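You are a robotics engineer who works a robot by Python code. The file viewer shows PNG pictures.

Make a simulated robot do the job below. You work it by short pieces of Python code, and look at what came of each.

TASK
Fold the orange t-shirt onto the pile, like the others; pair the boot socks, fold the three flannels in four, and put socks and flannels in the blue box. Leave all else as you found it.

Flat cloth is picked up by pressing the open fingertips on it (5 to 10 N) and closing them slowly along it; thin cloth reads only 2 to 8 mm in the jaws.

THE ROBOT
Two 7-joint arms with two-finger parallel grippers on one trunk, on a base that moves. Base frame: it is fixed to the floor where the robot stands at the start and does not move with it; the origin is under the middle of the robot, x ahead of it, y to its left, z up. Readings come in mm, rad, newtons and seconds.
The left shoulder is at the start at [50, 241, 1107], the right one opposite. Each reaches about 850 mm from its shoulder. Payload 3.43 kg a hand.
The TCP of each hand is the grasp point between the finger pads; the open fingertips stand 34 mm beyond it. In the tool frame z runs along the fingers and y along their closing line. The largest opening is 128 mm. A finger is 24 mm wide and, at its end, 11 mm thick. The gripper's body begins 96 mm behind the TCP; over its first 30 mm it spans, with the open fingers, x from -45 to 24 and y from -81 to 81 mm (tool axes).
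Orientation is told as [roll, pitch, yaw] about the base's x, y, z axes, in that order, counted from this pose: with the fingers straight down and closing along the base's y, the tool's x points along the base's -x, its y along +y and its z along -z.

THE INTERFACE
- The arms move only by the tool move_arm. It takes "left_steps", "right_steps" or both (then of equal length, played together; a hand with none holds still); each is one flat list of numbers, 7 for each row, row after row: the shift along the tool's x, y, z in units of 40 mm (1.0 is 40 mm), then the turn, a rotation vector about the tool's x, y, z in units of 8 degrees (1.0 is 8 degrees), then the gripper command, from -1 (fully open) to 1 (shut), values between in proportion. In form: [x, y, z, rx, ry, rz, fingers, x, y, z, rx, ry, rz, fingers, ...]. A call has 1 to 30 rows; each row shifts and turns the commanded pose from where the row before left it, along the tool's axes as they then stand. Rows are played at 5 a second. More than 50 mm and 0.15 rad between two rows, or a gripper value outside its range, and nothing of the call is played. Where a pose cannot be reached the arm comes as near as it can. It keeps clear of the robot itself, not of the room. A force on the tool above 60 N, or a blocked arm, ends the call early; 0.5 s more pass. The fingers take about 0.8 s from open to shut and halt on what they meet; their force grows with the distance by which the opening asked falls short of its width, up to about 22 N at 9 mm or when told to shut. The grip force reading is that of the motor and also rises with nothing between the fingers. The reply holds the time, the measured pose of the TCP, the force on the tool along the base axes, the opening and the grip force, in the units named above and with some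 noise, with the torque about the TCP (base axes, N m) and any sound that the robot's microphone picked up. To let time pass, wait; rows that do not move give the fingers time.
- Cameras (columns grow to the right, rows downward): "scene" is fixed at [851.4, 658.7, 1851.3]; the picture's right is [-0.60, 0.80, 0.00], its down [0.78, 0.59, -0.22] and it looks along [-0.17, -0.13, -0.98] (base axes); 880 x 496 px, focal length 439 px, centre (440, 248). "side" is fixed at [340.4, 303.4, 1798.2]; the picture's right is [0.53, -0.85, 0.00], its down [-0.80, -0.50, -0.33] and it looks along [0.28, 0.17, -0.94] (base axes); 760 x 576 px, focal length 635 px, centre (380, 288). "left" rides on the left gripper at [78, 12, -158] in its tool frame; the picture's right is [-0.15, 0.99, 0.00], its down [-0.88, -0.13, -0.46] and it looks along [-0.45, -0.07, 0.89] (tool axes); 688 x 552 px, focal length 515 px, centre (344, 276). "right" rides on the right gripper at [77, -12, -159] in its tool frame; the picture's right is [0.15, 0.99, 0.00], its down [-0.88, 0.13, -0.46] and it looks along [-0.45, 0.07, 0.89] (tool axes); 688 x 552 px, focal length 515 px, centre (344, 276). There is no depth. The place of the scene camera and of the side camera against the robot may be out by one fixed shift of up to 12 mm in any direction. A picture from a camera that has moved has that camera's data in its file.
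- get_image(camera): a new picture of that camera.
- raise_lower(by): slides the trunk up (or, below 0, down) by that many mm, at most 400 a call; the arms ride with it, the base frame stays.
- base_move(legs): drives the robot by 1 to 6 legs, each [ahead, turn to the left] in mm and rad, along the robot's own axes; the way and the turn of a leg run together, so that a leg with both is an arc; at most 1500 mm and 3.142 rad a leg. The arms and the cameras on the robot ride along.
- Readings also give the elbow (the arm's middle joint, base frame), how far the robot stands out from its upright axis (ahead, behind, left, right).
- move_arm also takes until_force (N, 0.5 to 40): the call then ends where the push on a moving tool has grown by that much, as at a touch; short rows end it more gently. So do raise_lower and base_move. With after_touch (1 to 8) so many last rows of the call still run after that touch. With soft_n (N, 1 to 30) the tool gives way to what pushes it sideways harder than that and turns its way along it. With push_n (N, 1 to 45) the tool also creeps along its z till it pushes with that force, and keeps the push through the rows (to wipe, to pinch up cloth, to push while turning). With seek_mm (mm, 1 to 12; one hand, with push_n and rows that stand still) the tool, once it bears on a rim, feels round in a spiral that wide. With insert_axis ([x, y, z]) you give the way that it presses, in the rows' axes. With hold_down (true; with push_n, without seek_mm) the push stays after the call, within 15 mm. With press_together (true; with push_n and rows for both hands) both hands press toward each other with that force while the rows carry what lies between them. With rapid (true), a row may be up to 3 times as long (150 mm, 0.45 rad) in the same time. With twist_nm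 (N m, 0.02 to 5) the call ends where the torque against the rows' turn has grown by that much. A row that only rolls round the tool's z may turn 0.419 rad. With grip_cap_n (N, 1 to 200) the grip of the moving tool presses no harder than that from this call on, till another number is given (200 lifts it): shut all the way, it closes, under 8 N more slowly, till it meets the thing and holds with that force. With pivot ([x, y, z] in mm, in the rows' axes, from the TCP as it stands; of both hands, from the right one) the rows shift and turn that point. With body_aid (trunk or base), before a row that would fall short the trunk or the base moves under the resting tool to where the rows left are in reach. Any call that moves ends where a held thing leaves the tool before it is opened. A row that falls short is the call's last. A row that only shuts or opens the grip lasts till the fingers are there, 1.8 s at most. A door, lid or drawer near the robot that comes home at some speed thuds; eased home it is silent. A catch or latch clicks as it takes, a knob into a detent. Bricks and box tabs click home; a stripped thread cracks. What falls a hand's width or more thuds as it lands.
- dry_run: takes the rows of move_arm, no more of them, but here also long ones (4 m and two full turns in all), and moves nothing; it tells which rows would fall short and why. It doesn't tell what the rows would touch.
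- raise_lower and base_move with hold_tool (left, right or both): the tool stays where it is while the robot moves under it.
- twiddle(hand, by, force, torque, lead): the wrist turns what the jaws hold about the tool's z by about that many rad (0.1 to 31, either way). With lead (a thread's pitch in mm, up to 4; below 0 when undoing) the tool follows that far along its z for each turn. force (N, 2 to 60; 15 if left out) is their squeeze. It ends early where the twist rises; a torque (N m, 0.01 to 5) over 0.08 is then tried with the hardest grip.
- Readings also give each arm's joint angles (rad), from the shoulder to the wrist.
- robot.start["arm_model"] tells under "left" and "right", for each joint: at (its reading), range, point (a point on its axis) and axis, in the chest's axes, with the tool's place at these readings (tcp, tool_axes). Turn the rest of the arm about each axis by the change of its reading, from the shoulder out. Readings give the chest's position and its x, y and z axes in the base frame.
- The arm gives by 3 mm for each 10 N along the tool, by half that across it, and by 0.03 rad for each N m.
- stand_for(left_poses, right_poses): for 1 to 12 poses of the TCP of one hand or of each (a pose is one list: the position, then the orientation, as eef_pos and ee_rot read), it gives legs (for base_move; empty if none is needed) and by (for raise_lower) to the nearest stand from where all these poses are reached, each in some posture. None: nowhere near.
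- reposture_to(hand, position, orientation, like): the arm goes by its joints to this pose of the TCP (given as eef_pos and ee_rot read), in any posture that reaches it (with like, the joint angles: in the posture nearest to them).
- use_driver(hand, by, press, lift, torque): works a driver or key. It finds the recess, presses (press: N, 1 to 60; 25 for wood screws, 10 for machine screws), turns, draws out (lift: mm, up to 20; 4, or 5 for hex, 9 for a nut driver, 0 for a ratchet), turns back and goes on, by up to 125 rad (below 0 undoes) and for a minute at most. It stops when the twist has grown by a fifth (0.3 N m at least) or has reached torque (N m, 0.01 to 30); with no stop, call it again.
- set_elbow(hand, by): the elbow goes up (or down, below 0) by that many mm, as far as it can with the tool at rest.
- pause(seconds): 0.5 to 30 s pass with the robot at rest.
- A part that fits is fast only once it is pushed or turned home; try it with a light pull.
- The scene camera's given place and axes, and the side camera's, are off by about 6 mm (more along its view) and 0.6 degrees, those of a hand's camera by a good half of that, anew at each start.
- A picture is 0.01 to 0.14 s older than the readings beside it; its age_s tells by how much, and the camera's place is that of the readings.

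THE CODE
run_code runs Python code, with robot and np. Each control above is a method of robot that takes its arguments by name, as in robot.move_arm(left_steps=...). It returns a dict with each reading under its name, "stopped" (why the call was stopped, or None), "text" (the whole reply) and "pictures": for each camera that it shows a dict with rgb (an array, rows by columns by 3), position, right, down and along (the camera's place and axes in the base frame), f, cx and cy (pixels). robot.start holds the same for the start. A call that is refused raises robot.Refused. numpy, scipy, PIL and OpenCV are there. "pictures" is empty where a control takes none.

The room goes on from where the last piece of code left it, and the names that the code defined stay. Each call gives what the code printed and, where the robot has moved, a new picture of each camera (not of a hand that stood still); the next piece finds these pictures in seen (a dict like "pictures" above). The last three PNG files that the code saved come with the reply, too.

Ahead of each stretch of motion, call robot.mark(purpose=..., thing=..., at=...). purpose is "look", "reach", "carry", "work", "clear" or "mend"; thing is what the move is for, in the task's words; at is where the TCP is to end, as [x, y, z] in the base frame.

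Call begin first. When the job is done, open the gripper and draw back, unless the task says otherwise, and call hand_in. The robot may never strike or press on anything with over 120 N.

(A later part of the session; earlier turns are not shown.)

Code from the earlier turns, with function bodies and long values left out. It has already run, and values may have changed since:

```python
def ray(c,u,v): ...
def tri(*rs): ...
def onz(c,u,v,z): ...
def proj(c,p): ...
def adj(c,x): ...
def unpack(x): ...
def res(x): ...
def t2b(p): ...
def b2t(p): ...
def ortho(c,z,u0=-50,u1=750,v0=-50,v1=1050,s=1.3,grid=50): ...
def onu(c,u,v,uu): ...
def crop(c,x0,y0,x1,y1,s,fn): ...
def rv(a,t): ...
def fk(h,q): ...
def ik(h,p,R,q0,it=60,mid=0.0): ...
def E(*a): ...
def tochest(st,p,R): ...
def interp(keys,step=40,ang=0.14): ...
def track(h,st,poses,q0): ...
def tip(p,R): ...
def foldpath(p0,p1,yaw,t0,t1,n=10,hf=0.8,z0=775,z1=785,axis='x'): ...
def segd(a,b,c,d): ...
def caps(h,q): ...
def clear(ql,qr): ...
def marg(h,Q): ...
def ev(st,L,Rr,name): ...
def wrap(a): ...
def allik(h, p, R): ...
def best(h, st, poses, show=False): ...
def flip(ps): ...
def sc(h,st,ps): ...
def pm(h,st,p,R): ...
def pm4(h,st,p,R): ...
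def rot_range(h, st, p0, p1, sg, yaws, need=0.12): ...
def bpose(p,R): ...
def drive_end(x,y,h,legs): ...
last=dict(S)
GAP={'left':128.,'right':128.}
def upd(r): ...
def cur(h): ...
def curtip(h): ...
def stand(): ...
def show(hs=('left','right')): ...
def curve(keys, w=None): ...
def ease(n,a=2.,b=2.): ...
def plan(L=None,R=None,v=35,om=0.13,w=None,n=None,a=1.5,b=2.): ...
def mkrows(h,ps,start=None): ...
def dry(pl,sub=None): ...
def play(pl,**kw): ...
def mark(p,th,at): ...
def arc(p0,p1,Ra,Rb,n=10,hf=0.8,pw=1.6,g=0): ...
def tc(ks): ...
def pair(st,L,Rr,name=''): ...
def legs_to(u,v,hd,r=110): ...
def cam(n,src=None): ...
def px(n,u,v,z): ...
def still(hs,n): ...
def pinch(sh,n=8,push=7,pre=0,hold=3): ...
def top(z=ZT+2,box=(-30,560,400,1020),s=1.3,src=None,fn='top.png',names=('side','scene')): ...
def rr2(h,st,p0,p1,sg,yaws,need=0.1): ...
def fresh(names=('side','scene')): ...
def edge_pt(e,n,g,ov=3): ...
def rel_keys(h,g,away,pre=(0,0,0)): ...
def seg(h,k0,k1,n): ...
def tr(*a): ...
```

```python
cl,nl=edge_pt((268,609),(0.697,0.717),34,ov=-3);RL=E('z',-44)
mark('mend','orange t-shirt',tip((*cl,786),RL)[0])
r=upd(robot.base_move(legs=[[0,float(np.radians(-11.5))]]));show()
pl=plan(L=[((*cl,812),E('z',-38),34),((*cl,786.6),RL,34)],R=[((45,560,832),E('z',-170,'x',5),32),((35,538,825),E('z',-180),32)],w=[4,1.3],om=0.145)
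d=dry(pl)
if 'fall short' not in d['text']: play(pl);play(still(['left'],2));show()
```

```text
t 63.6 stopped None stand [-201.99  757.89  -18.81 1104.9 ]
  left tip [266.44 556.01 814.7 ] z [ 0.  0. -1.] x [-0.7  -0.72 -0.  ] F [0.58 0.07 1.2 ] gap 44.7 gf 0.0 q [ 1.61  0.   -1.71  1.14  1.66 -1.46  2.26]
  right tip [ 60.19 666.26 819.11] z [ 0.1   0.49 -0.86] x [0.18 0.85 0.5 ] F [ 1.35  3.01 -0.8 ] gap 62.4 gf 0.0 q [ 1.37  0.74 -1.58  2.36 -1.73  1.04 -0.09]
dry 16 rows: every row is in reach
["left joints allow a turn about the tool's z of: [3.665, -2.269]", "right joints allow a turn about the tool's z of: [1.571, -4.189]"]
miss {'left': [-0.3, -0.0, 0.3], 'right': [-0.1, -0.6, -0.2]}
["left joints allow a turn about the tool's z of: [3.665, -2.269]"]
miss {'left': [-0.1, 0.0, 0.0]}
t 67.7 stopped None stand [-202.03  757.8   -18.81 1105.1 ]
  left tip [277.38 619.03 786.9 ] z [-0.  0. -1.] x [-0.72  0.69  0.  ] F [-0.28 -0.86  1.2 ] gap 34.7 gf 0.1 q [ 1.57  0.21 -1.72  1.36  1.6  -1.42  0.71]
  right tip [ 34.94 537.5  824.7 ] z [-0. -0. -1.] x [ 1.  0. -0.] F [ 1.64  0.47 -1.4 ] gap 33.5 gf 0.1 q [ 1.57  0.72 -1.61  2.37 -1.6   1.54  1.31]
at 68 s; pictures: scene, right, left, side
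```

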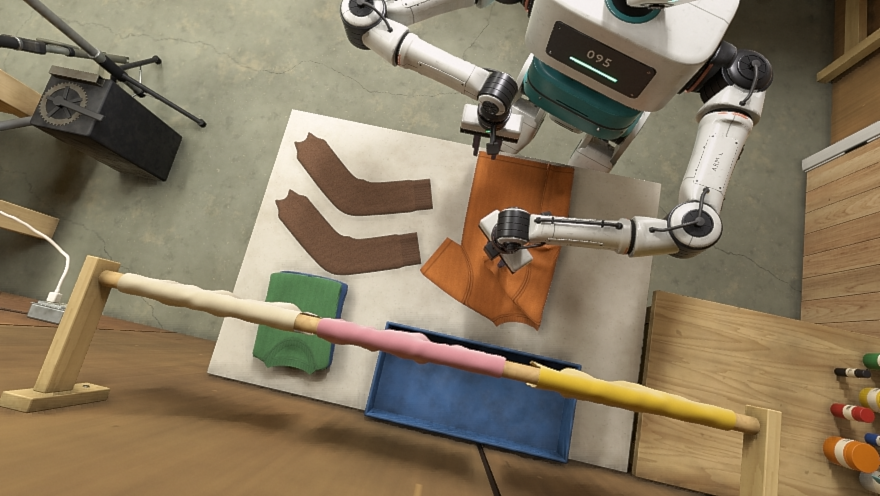

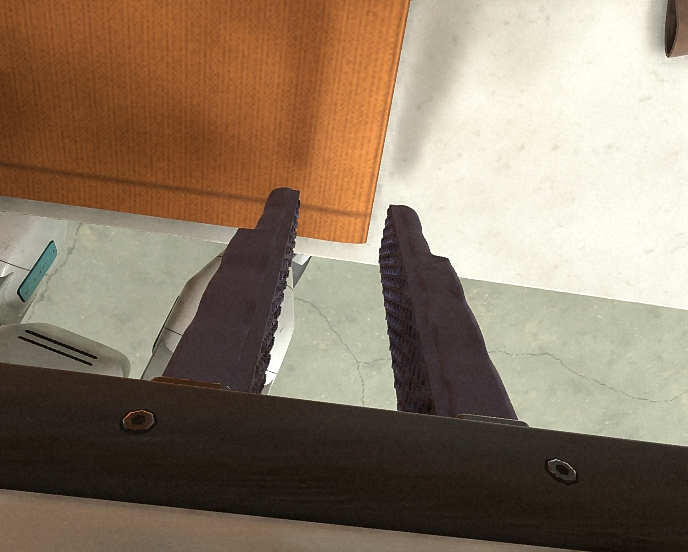

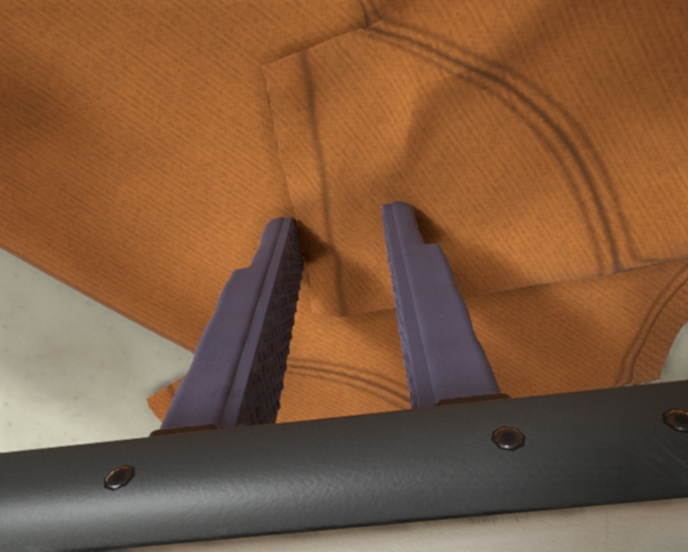

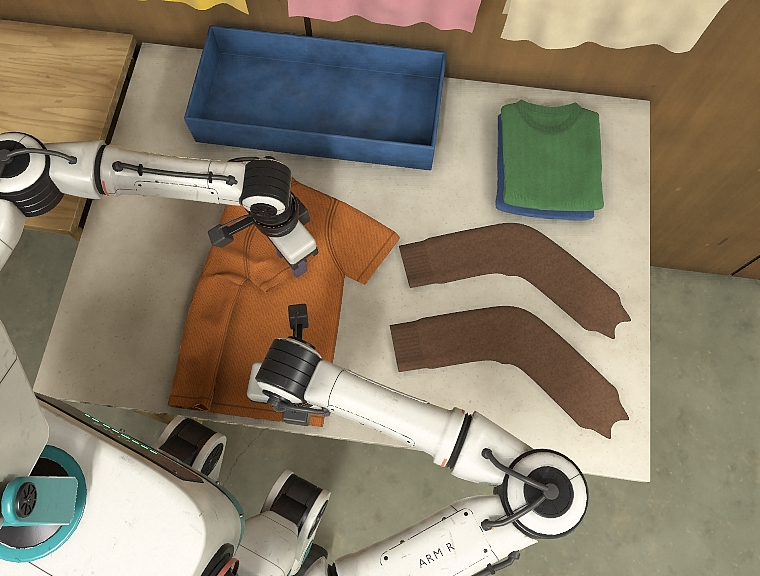

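```python
def pinch_at(h,d,z=None,n=7,hold=3):
    p,R=curtip(h);g=GAP[h];p=p.copy()
    if z is not None: p[2]=z
    return [(p,R,g)]+[(p+np.array(d,float)*s,R,g*(1-s)) for s in np.arange(1,n+1)/n]+[(p+np.array(d,float),R,0)]*hold
play({'left':pinch_at('left',(*(nl*15),0),785.8)});show(['left'])
```

```text
["left joints allow a turn about the tool's z of: [3.665, -2.269]"]
miss {'left': [-0.2, 0.1, 0.3]}
t 70.0 stopped None stand [-202.03  757.8   -18.81 1105.1 ]
  left tip [287.66 629.89 786.1 ] z [-0. -0. -1.] x [-0.72  0.7   0.  ] F [-0.02 -1.75  2.  ] gap 3.6 gf 21.9 q [ 1.56  0.25 -1.72  1.36  1.59 -1.42  0.68]
at 70 s; pictures: scene, left, side
```

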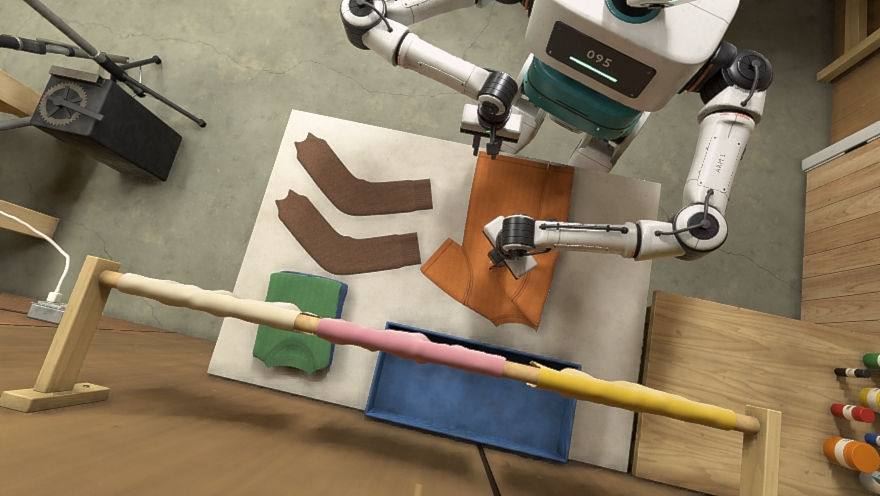

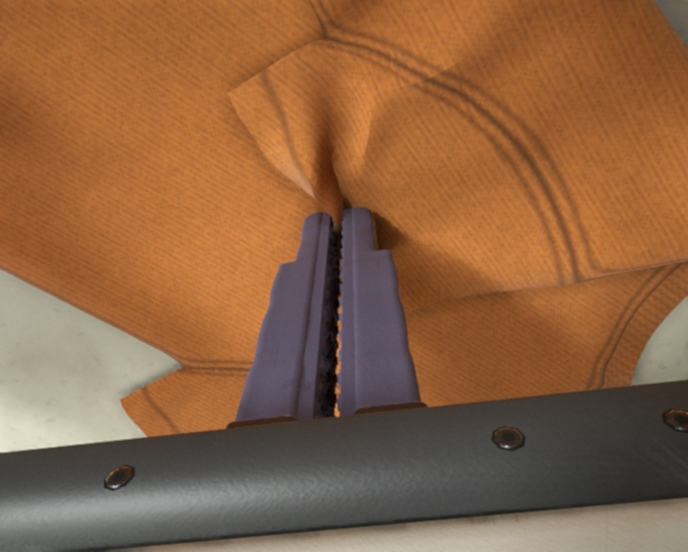

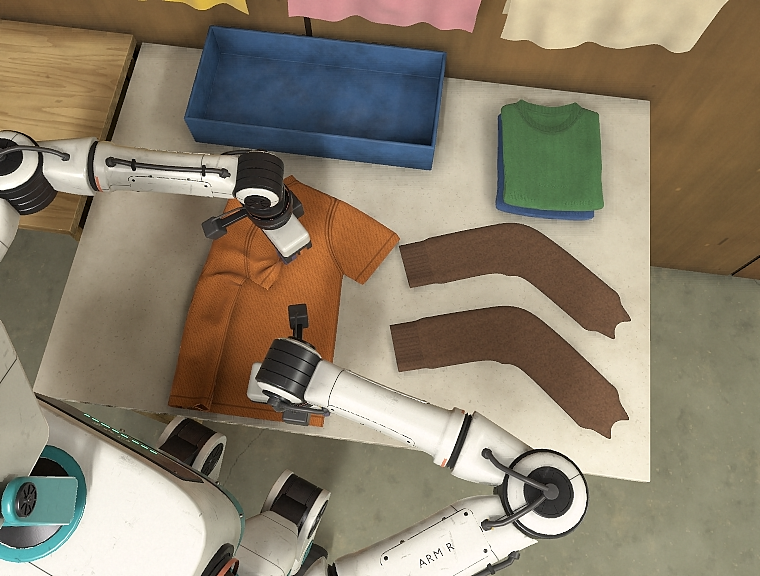

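```python
L=[((302,675,850),E('z',-35),0),((320,770,900),E('z',-15),0),((324,838,886),E('z',-5),0)]
pl=plan(L=L,v=22);d=dry(pl)
if 'fall short' not in d['text']:
    mark('mend','orange t-shirt',tip(*L[-1][:2])[0]);play(pl);show(['left']);top(box=(-30,520,440,900),s=1.7,src=fresh())
```

```text
dry 15 rows: every row is in reach
["left joints allow a turn about the tool's z of: [4.014, -1.92]"]
miss {'left': [-0.4, 0.2, -0.1]}
t 73.4 stopped None stand [-202.03  757.8   -18.81 1104.8 ]
  left tip [323.6  838.16 885.9 ] z [ 0.    0.01 -1.  ] x [-1.    0.08  0.  ] F [ 1.09 -1.48  1.  ] gap 3.6 gf 22.6 q [ 1.77  0.86 -1.67  1.74  1.7  -1.6   1.12]
at 74 s; pictures: scene, left, side, top.png
```

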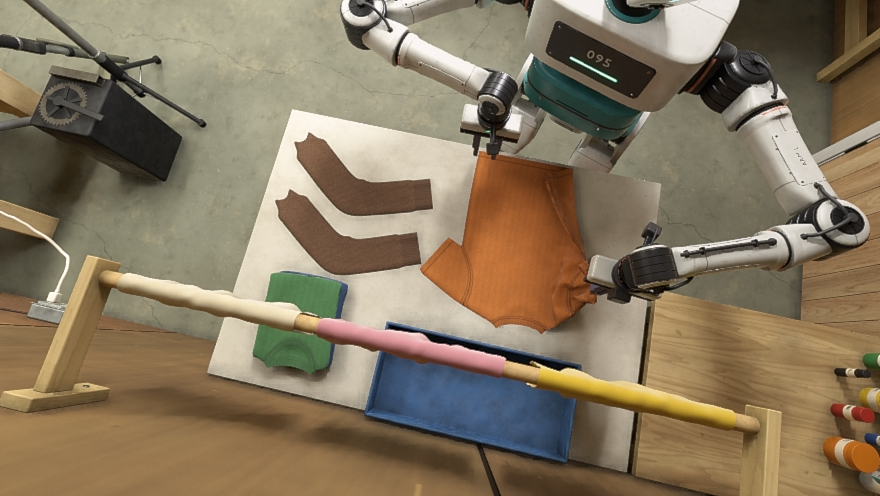

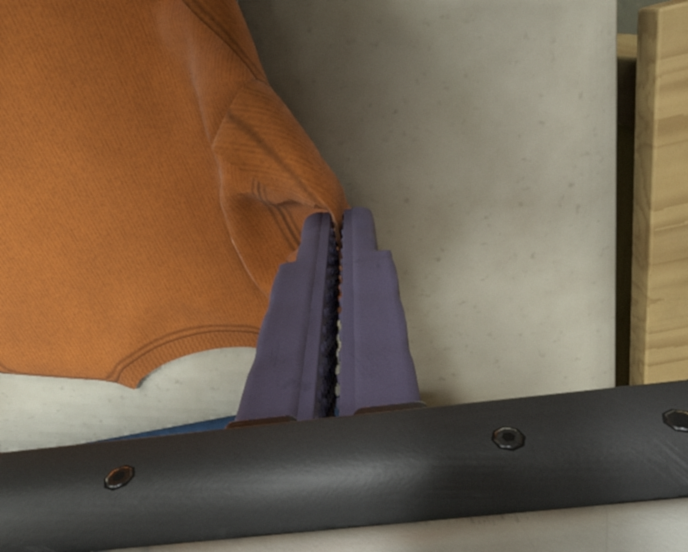

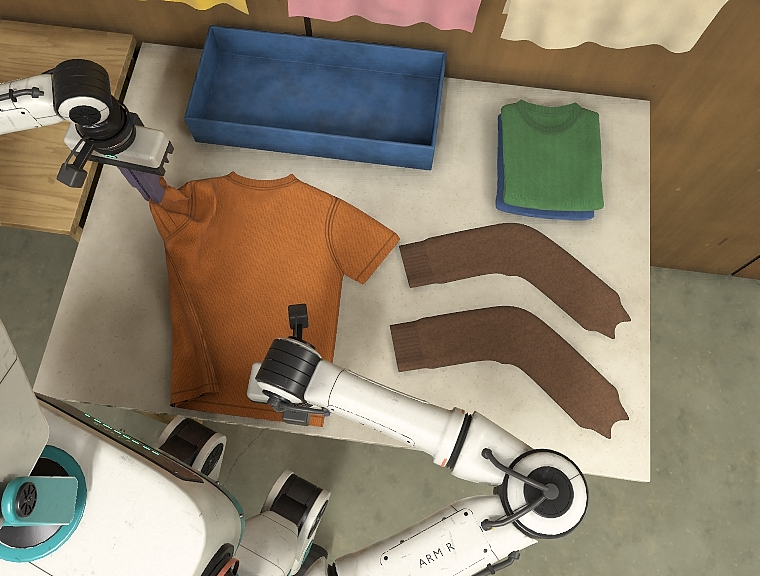

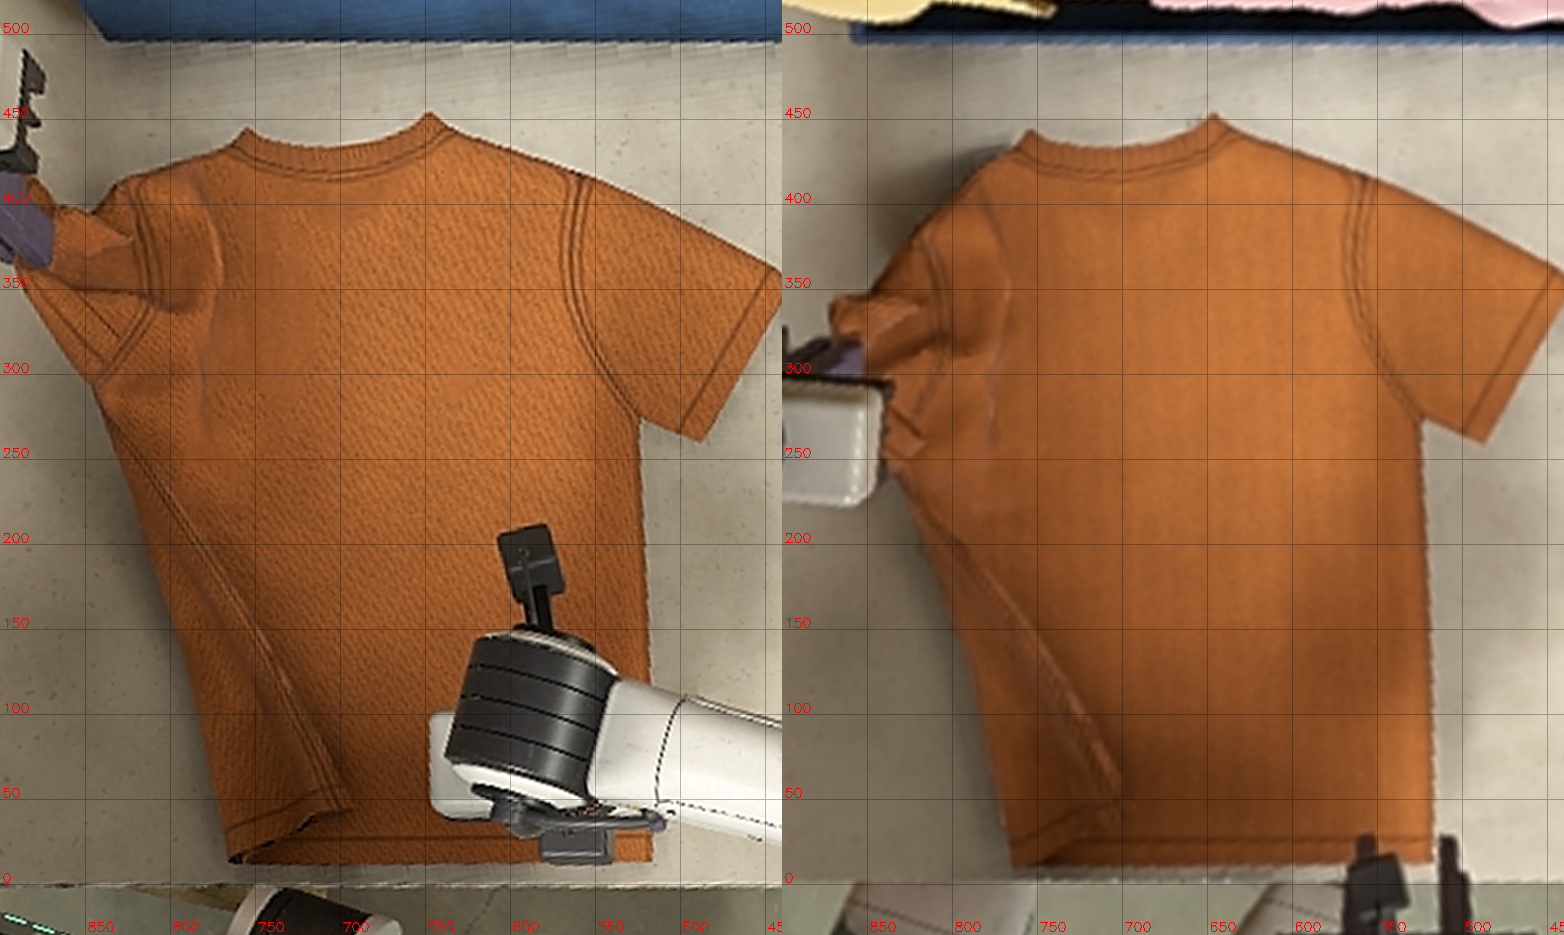

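```python
L=[((324,790,890),E('z',-12,'x',12),0),((324,730,862),E('z',-22,'x',24,'y',-5),0),((325,690,822),E('z',-30,'x',32,'y',-10),0),((325,678,800),E('z',-32,'x',34,'y',-12),0)]
pl=plan(L=L,v=20);d=dry(pl)
if 'fall short' not in d['text']:
    mark('work','orange t-shirt',tip(*L[-1][:2])[0]);play(pl);show(['left']);top(box=(-30,520,440,900),s=1.7,src=fresh())
```

```text
dry 13 rows: every row is in reach
["left joints allow a turn about the tool's z of: [3.84, -2.094]"]
miss {'left': [-0.4, -1.5, 1.0]}
t 76.6 stopped None stand [-202.12  757.84  -18.81 1105.1 ]
  left tip [324.63 676.47 800.99] z [ 0.17  0.55 -0.81] x [-0.89  0.44  0.11] F [-0.85  1.04 -0.6 ] gap 3.6 gf 22.0 q [ 1.57 -0.17 -1.93  0.85  1.49 -1.83  0.83]
at 77 s; pictures: scene, left, side, top.png
```

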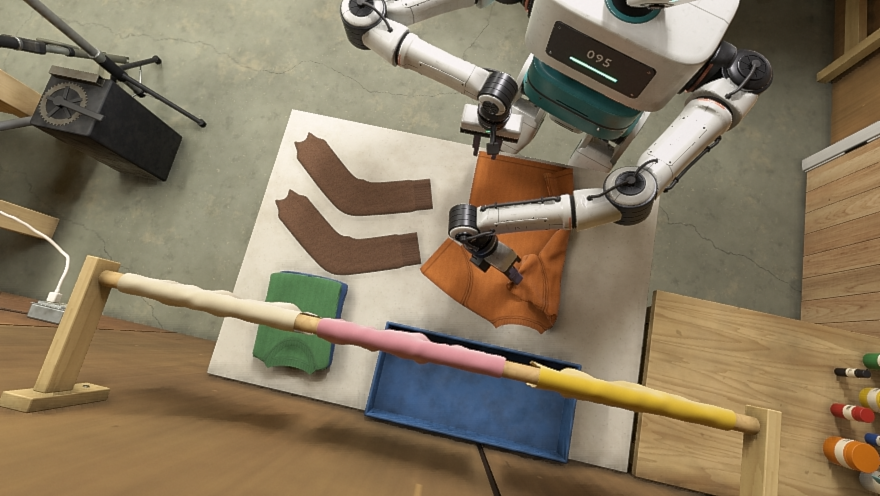

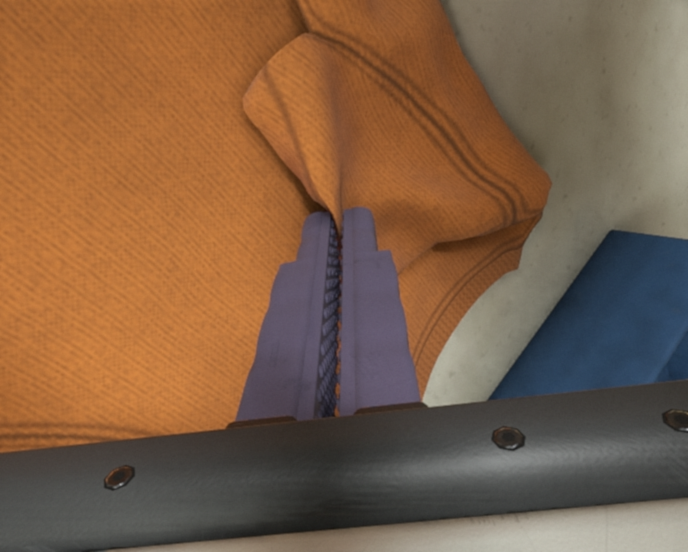

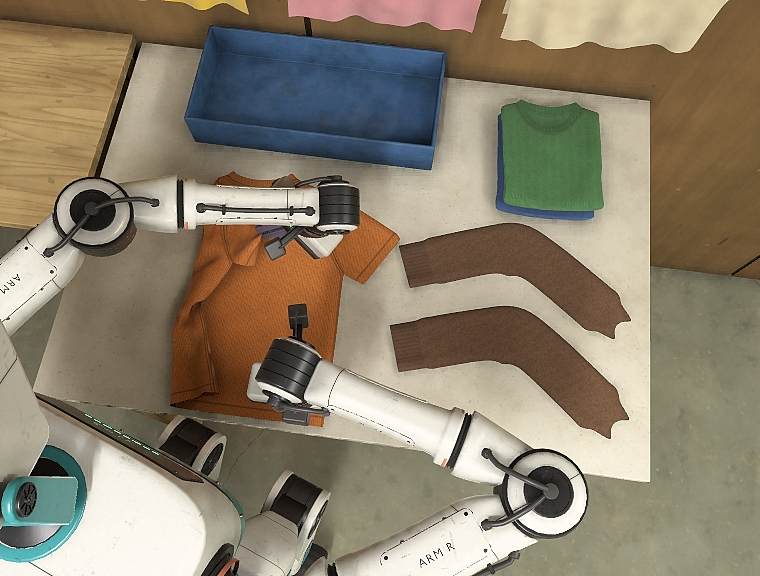

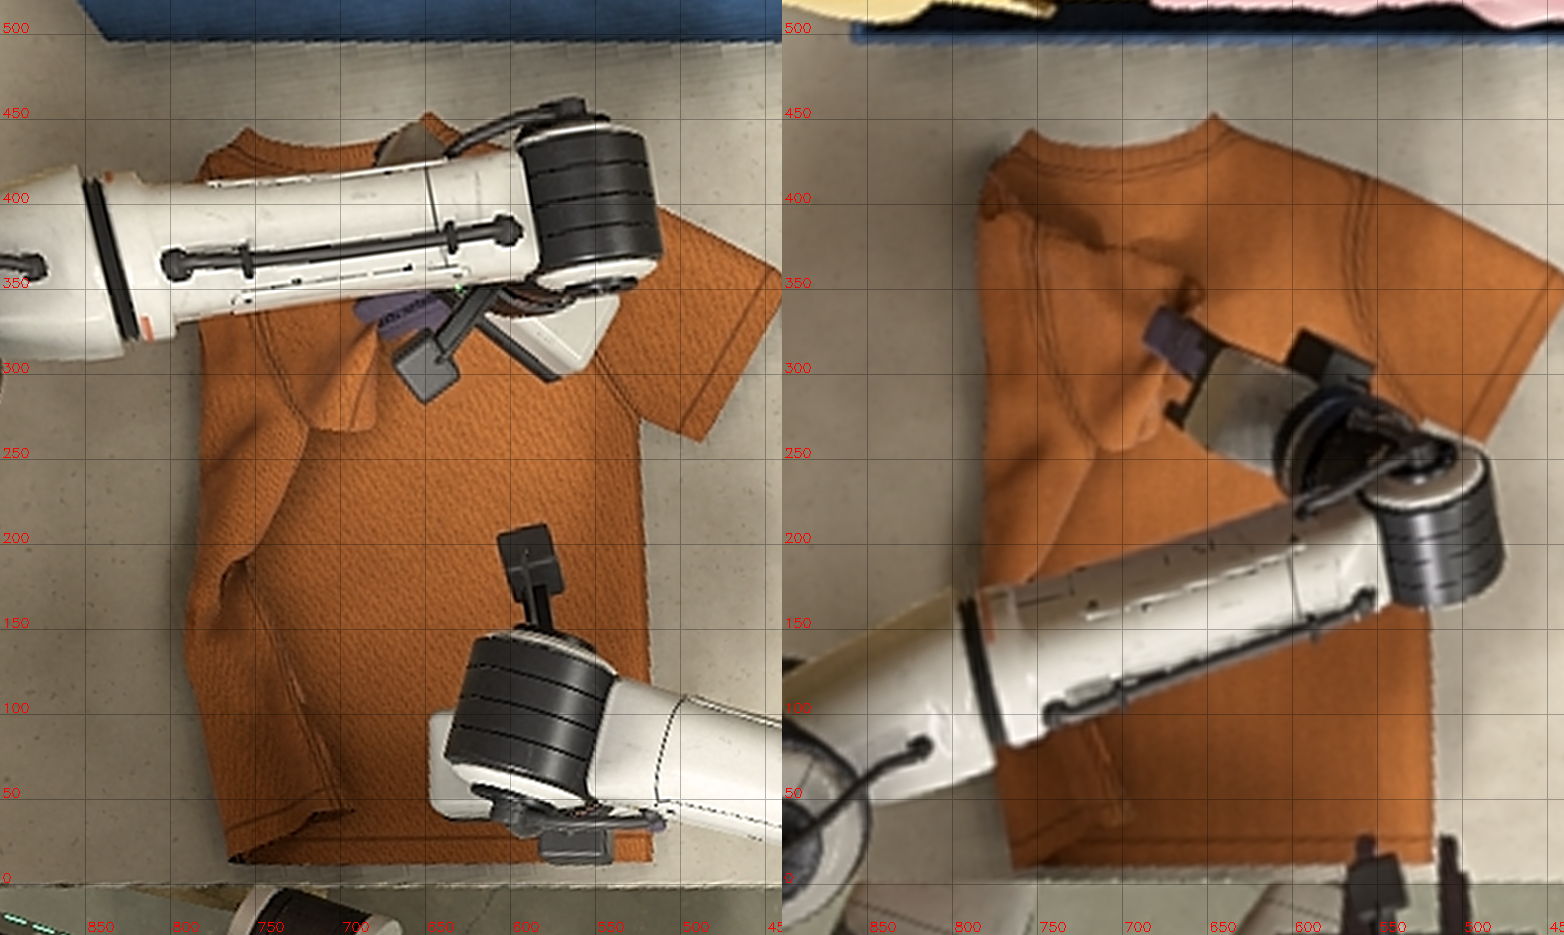

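```python
cr,nr=edge_pt((61,702),(-0.46,0.89),32,ov=-4);RR=E('z',-153)
pl=plan(R=[((cr[0]-3,cr[1]-15,822),E('z',-157),32),((*cr,787),RR,32)],w=[4,1.5]);d=dry(pl)
if 'fall short' not in d['text']:
    mark('mend','orange t-shirt',tip((*cr,786),RR)[0]);play(pl);show(['right'])
```

```text
dry 11 rows: every row is in reach
["right joints allow a turn about the tool's z of: [1.745, -4.189]"]
miss {'right': [0.6, 0.1, 0.2]}
t 79.3 stopped None stand [-202.12  757.84  -18.81 1102.6 ]
  right tip [ 56.14 712.8  787.2 ] z [ 0. -0. -1.] x [0.89 0.45 0.  ] F [ 0.26  0.1  -0.2 ] gap 33.5 gf 0.1 q [ 1.51  0.06 -1.68  2.04 -1.68  1.5   1.2 ]
at 79 s; pictures: scene, right, side
```

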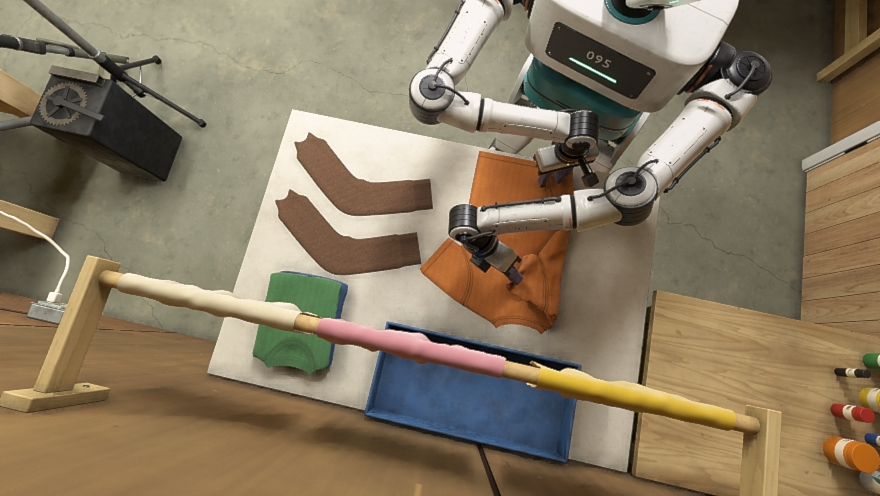

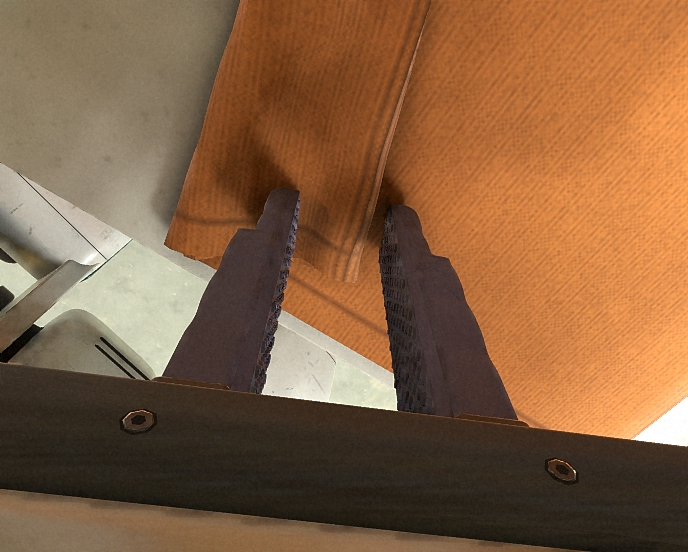

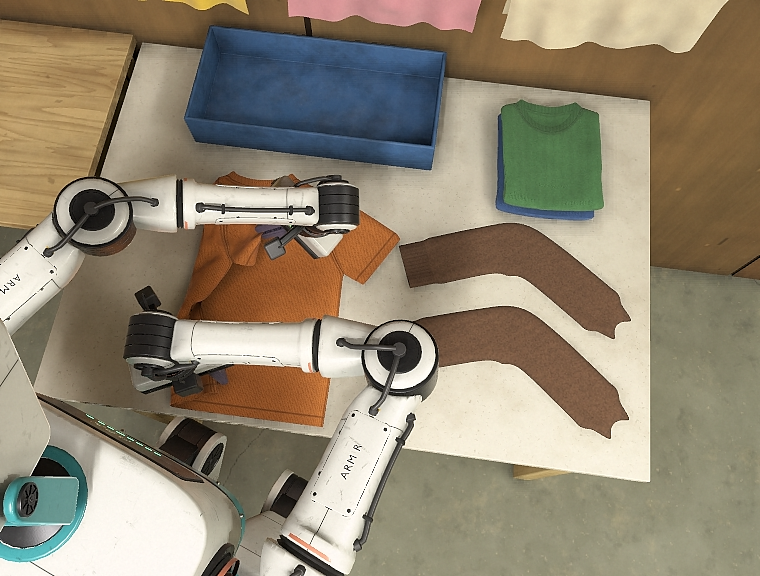

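```python
play({'right':pinch_at('right',(*(nr*14),0),786.2,n=6)});show(['right'])
pL,RL=curtip('left');pR,RR=curtip('right')
if last['right_finger_gap']>1.5:
    pl=plan(L=[((330,673,803),RL,0),((338,670,797),RL,0)],R=[((42,723,800),E('z',-165),0),((31,716,793),E('z',-180),0)],w=[1,1],n=7)
    d=dry(pl)
    if 'fall short' not in d['text']: play(pl);show();top(box=(-30,520,440,900),s=1.7,src=fresh())
```

```text
["right joints allow a turn about the tool's z of: [1.745, -4.189]"]
miss {'right': [0.1, 0.3, 0.5]}
t 81.4 stopped None stand [-202.03  757.8   -18.81 1102.6 ]
  right tip [ 49.78 725.51 786.7 ] z [ 0. -0. -1.] x [0.89 0.45 0.  ] F [ 1.75  0.97 -1.7 ] gap 3.4 gf 22.0 q [ 1.51  0.01 -1.68  2.03 -1.68  1.5   1.23]
dry 7 rows: every row is in reach
["left joints allow a turn about the tool's z of: [3.665, -2.269]", "right joints allow a turn about the tool's z of: [1.222, -4.712]"]
miss {'left': [0.5, 0.3, 0.1], 'right': [-0.2, 0.1, -0.4]}
t 83.1 stopped None stand [-202.03  757.8   -18.81 1102.6 ]
  left tip [338.45 670.32 797.05] z [ 0.17  0.55 -0.82] x [-0.89  0.44  0.11] F [-0.7   0.64 -0.2 ] gap 3.6 gf 22.1 q [ 1.55 -0.22 -1.94  0.72  1.48 -1.82  0.74]
  right tip [ 30.85 716.08 792.6 ] z [-0.  0. -1.] x [1. 0. 0.] F [ 2.24 -0.13  0.7 ] gap 3.4 gf 21.9 q [ 1.5   0.04 -1.66  2.11 -1.68  1.53  1.74]
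at 83 s; pictures: scene, right, left, side, top.png
```

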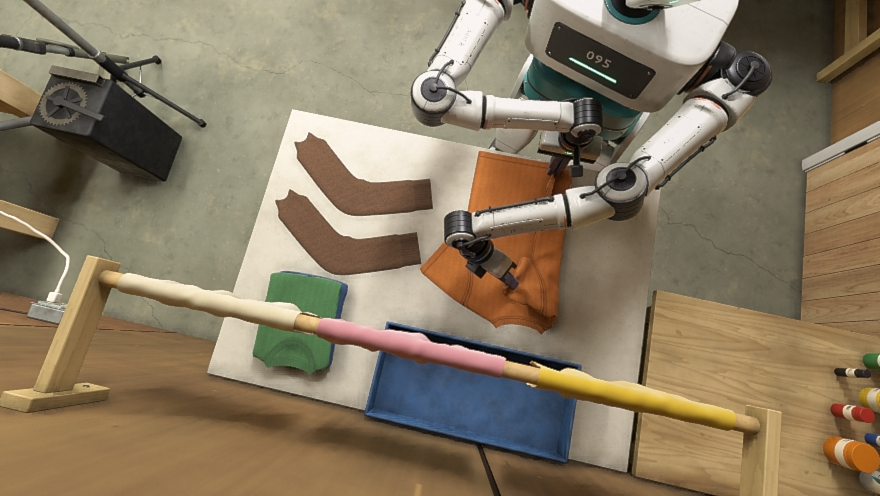

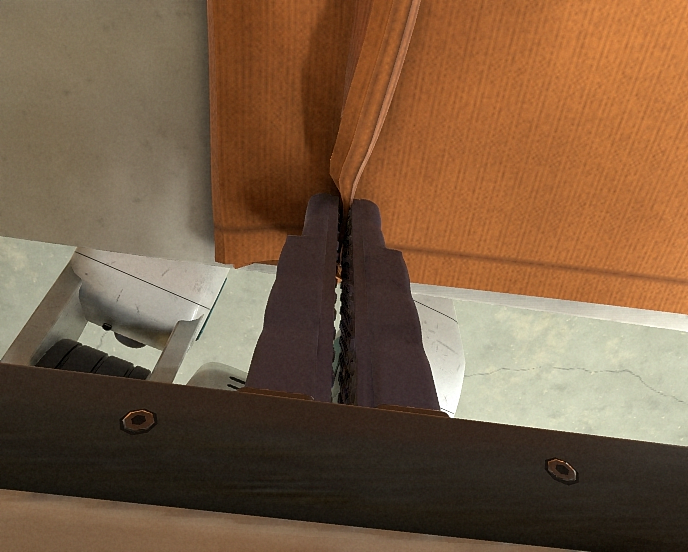

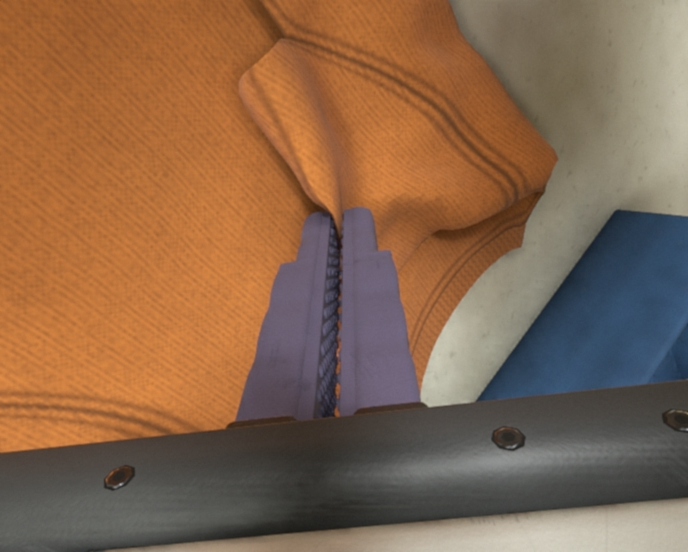

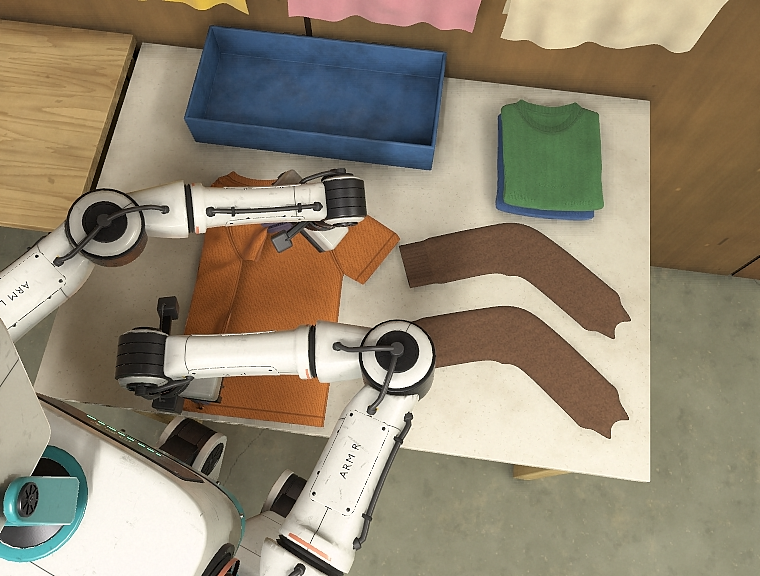

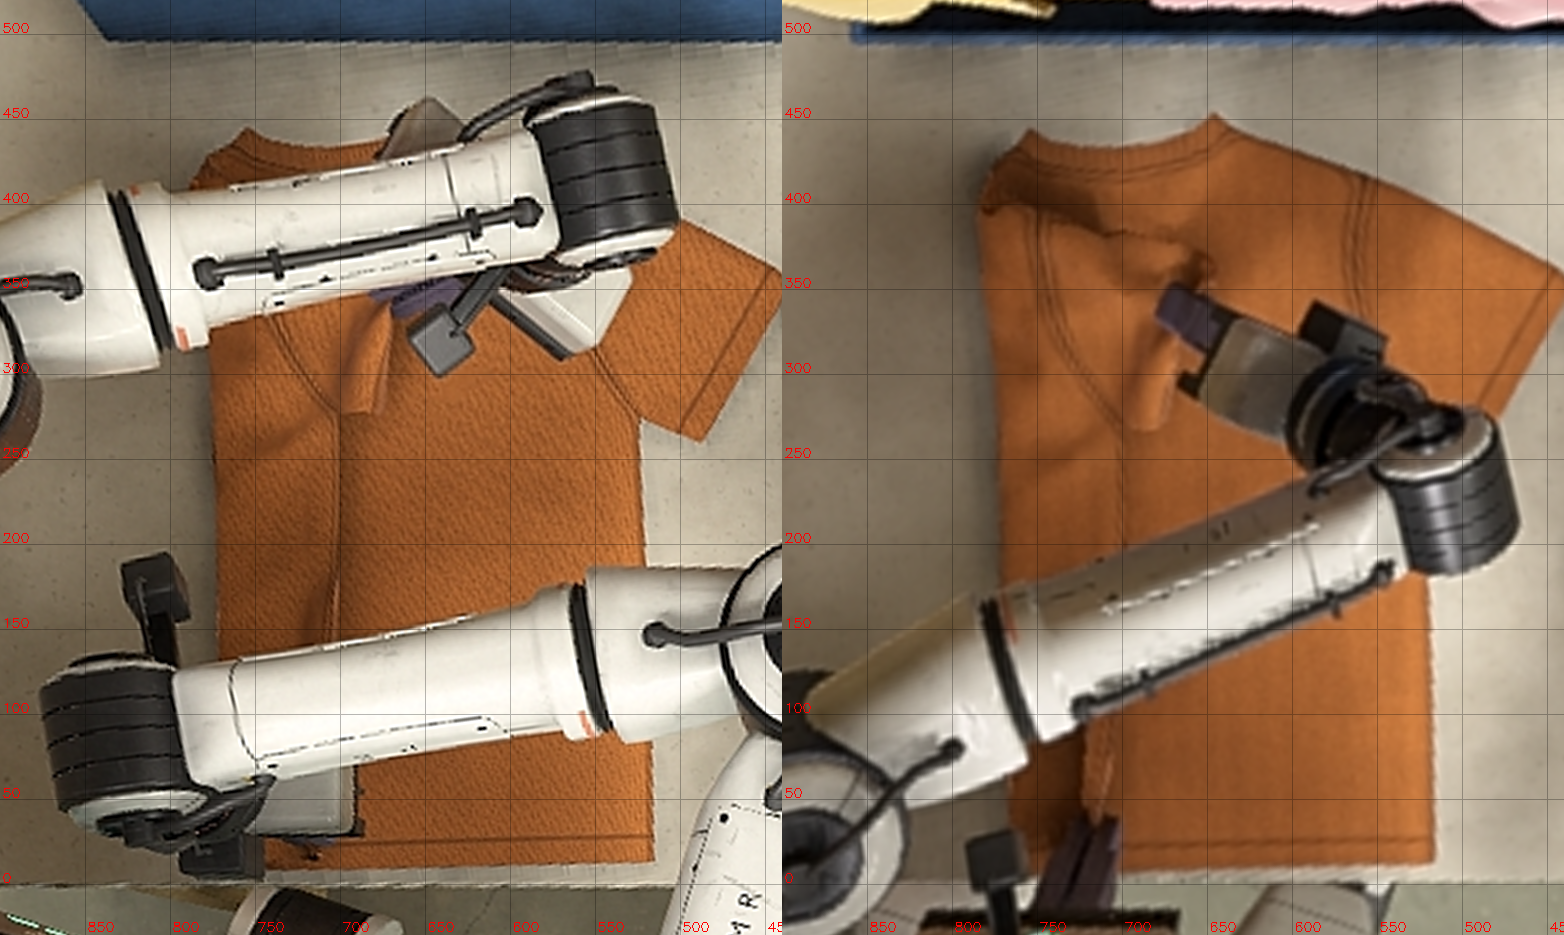

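```python
RLv=E('z',-32);RRv=E('z',-180);yl=-RLv[:,1]
pl=plan(L=[((339,672,790),RLv,0)],R=[((31,716,788.5),RRv,0)],n=5,om=0.145)
for s in(.25,.5,.75,1,1,1):
    pl['left'].append((np.array([339,672,790.])+yl*17*s,RLv,4+36*s));pl['right'].append((np.array([31,716-15*s,788.5]),RRv,4+32*s))
d=dry(pl)
mark('clear','orange t-shirt',(330,657,850));play(pl)
cl,nl=edge_pt((324,455),(0.425,0.905),30);cr,nr=edge_pt((33,516),(0,1),26)
RL=E('y',-15,'z',-25);RR=E('z',-180)
pL,_=curtip('left');pR,_=curtip('right')
pl=plan(L=[(pL+[0,-4,26],RLv,40),((cl[0],cl[1]+25,822),RL,30),((*cl,791),RL,30)],R=[(pR+[0,-4,26],RRv,36),((cr[0],cr[1]+25,820),RR,26),((*cr,788),RR,26)],w=[1.2,4,1.6])
d=dry(pl)
if 'fall short' not in d['text']:
    mark('reach','orange t-shirt',tip((*cl,785),RL)[0]);play(pl);show();top(box=(-30,520,400,860),s=1.7,src=fresh())
```

```text
dry 12 rows: every row is in reach
["left joints allow a turn about the tool's z of: [3.665, -2.269]", "right joints allow a turn about the tool's z of: [1.222, -4.712]"]
miss {'left': [-0.5, 0.1, -0.1], 'right': [0.6, -0.5, -0.2]}
dry 12 rows: every row is in reach
["left joints allow a turn about the tool's z of: [3.84, -2.094]", "right joints allow a turn about the tool's z of: [1.745, -4.189]"]
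miss {'left': [0.1, -0.4, -0.9], 'right': [0.3, 0.2, 0.9]}
t 88.6 stopped None stand [-202.03  757.8   -18.81 1105.4 ]
  left tip [331.78 470.94 790.14] z [ 0.23 -0.11 -0.97] x [-0.88  0.41 -0.26] F [ 1.4 -0.3  2.5] gap 29.8 gf 0.1 q [ 1.52 -0.24 -1.71  0.74  1.43 -1.28  0.92]
  right tip [ 33.33 532.2  788.9 ] z [ 0.   -0.01 -1.  ] x [ 1. -0.  0.] F [0.19 1.89 0.4 ] gap 25.3 gf 0.2 q [ 1.48  0.74 -1.67  2.36 -1.74  1.51  1.31]
at 89 s; pictures: scene, right, left, side, top.png
```

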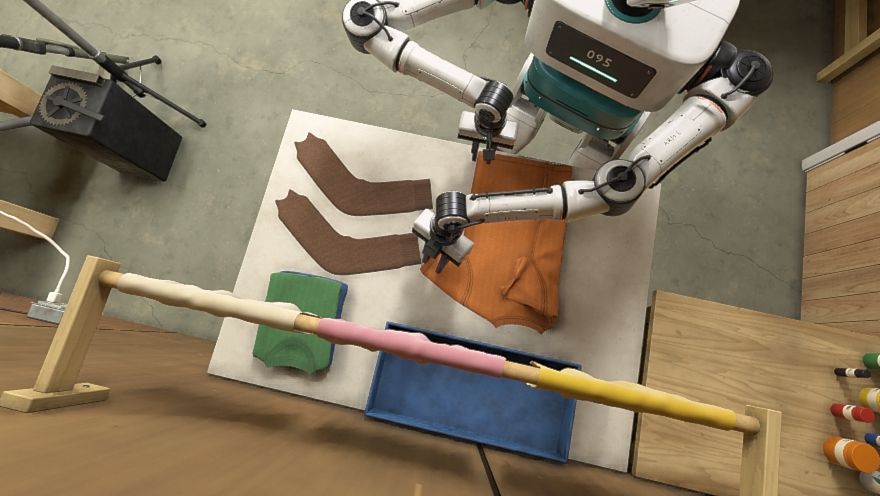

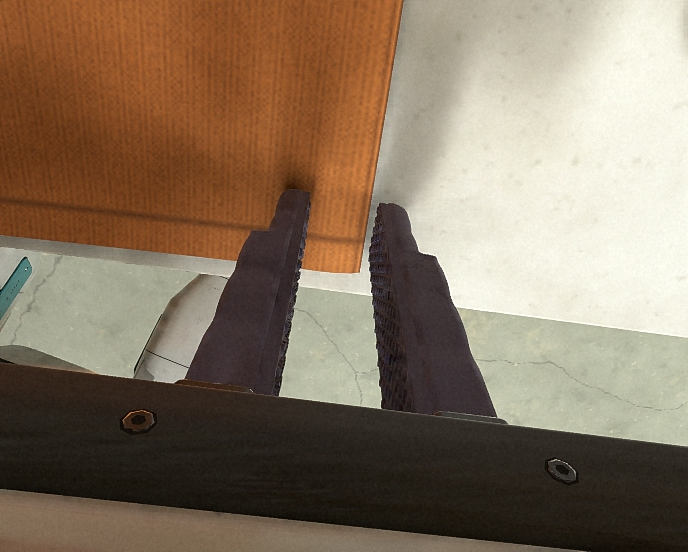

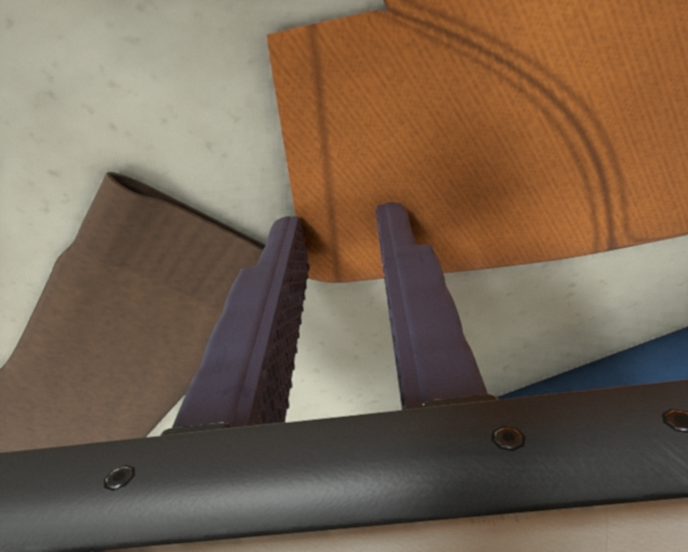

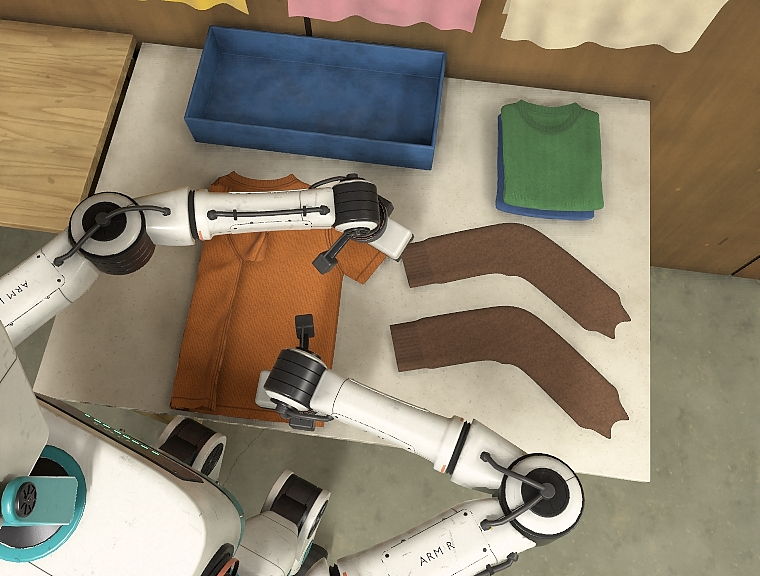

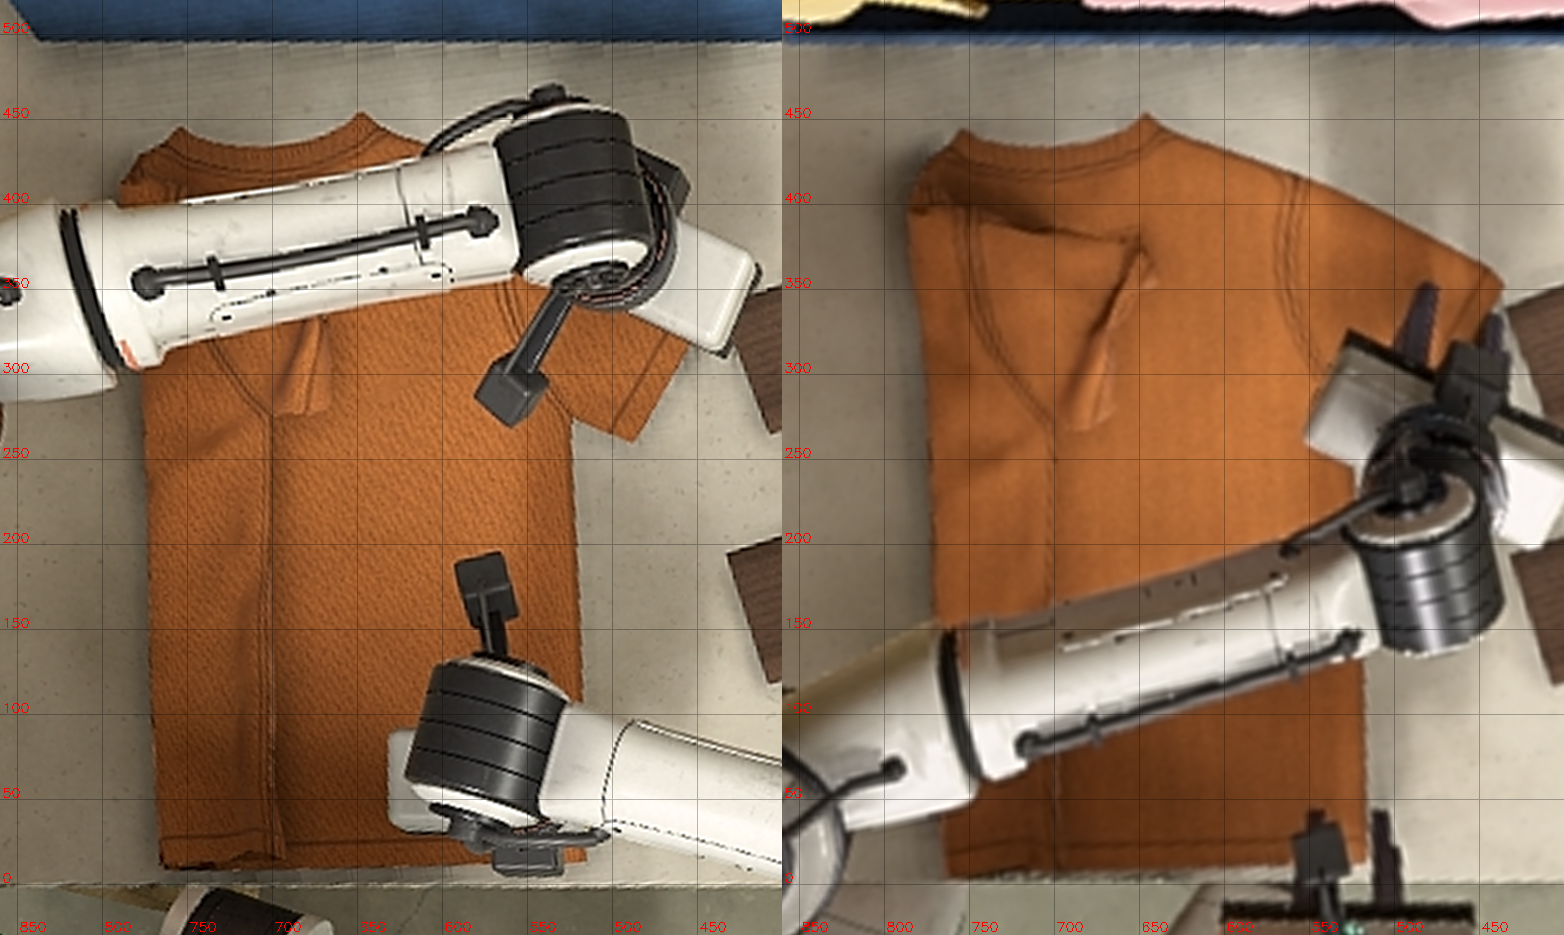

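```python
play(still(['left','right'],5),push_n=7)
pinch({'left':(*(nl*12),0),'right':(*(nr*10),0)},n=6);
```

```text
["left joints allow a turn about the tool's z of: [3.84, -2.094]", "right joints allow a turn about the tool's z of: [1.745, -4.363]"]
miss {'left': [1.1, -0.6, -4.5], 'right': [-0.1, 0.4, -6.6]}
["left joints allow a turn about the tool's z of: [3.84, -2.094]", "right joints allow a turn about the tool's z of: [1.745, -4.363]"]
miss {'left': [0.5, -1.3, -0.6], 'right': [-0.3, -1.0, 0.1]}
t 92.2 stopped None stand [-202.03  757.8   -18.81 1105.4 ]
  left tip [338.46 479.98 785.04] z [ 0.23 -0.11 -0.97] x [-0.88  0.41 -0.26] F [-0.47 -1.54  6.1 ] gap 3.9 gf 21.8 q [ 1.51 -0.21 -1.71  0.77  1.42 -1.27  0.92]
  right tip [ 32.98 541.54 782.4 ] z [ 0.01 -0.01 -1.  ] x [1. 0. 0.] F [ 0.03 -1.66  8.3 ] gap 2.9 gf 4.2 q [ 1.46  0.7  -1.68  2.35 -1.76  1.51  1.34]
at 92 s; pictures: scene, right, left, side
```

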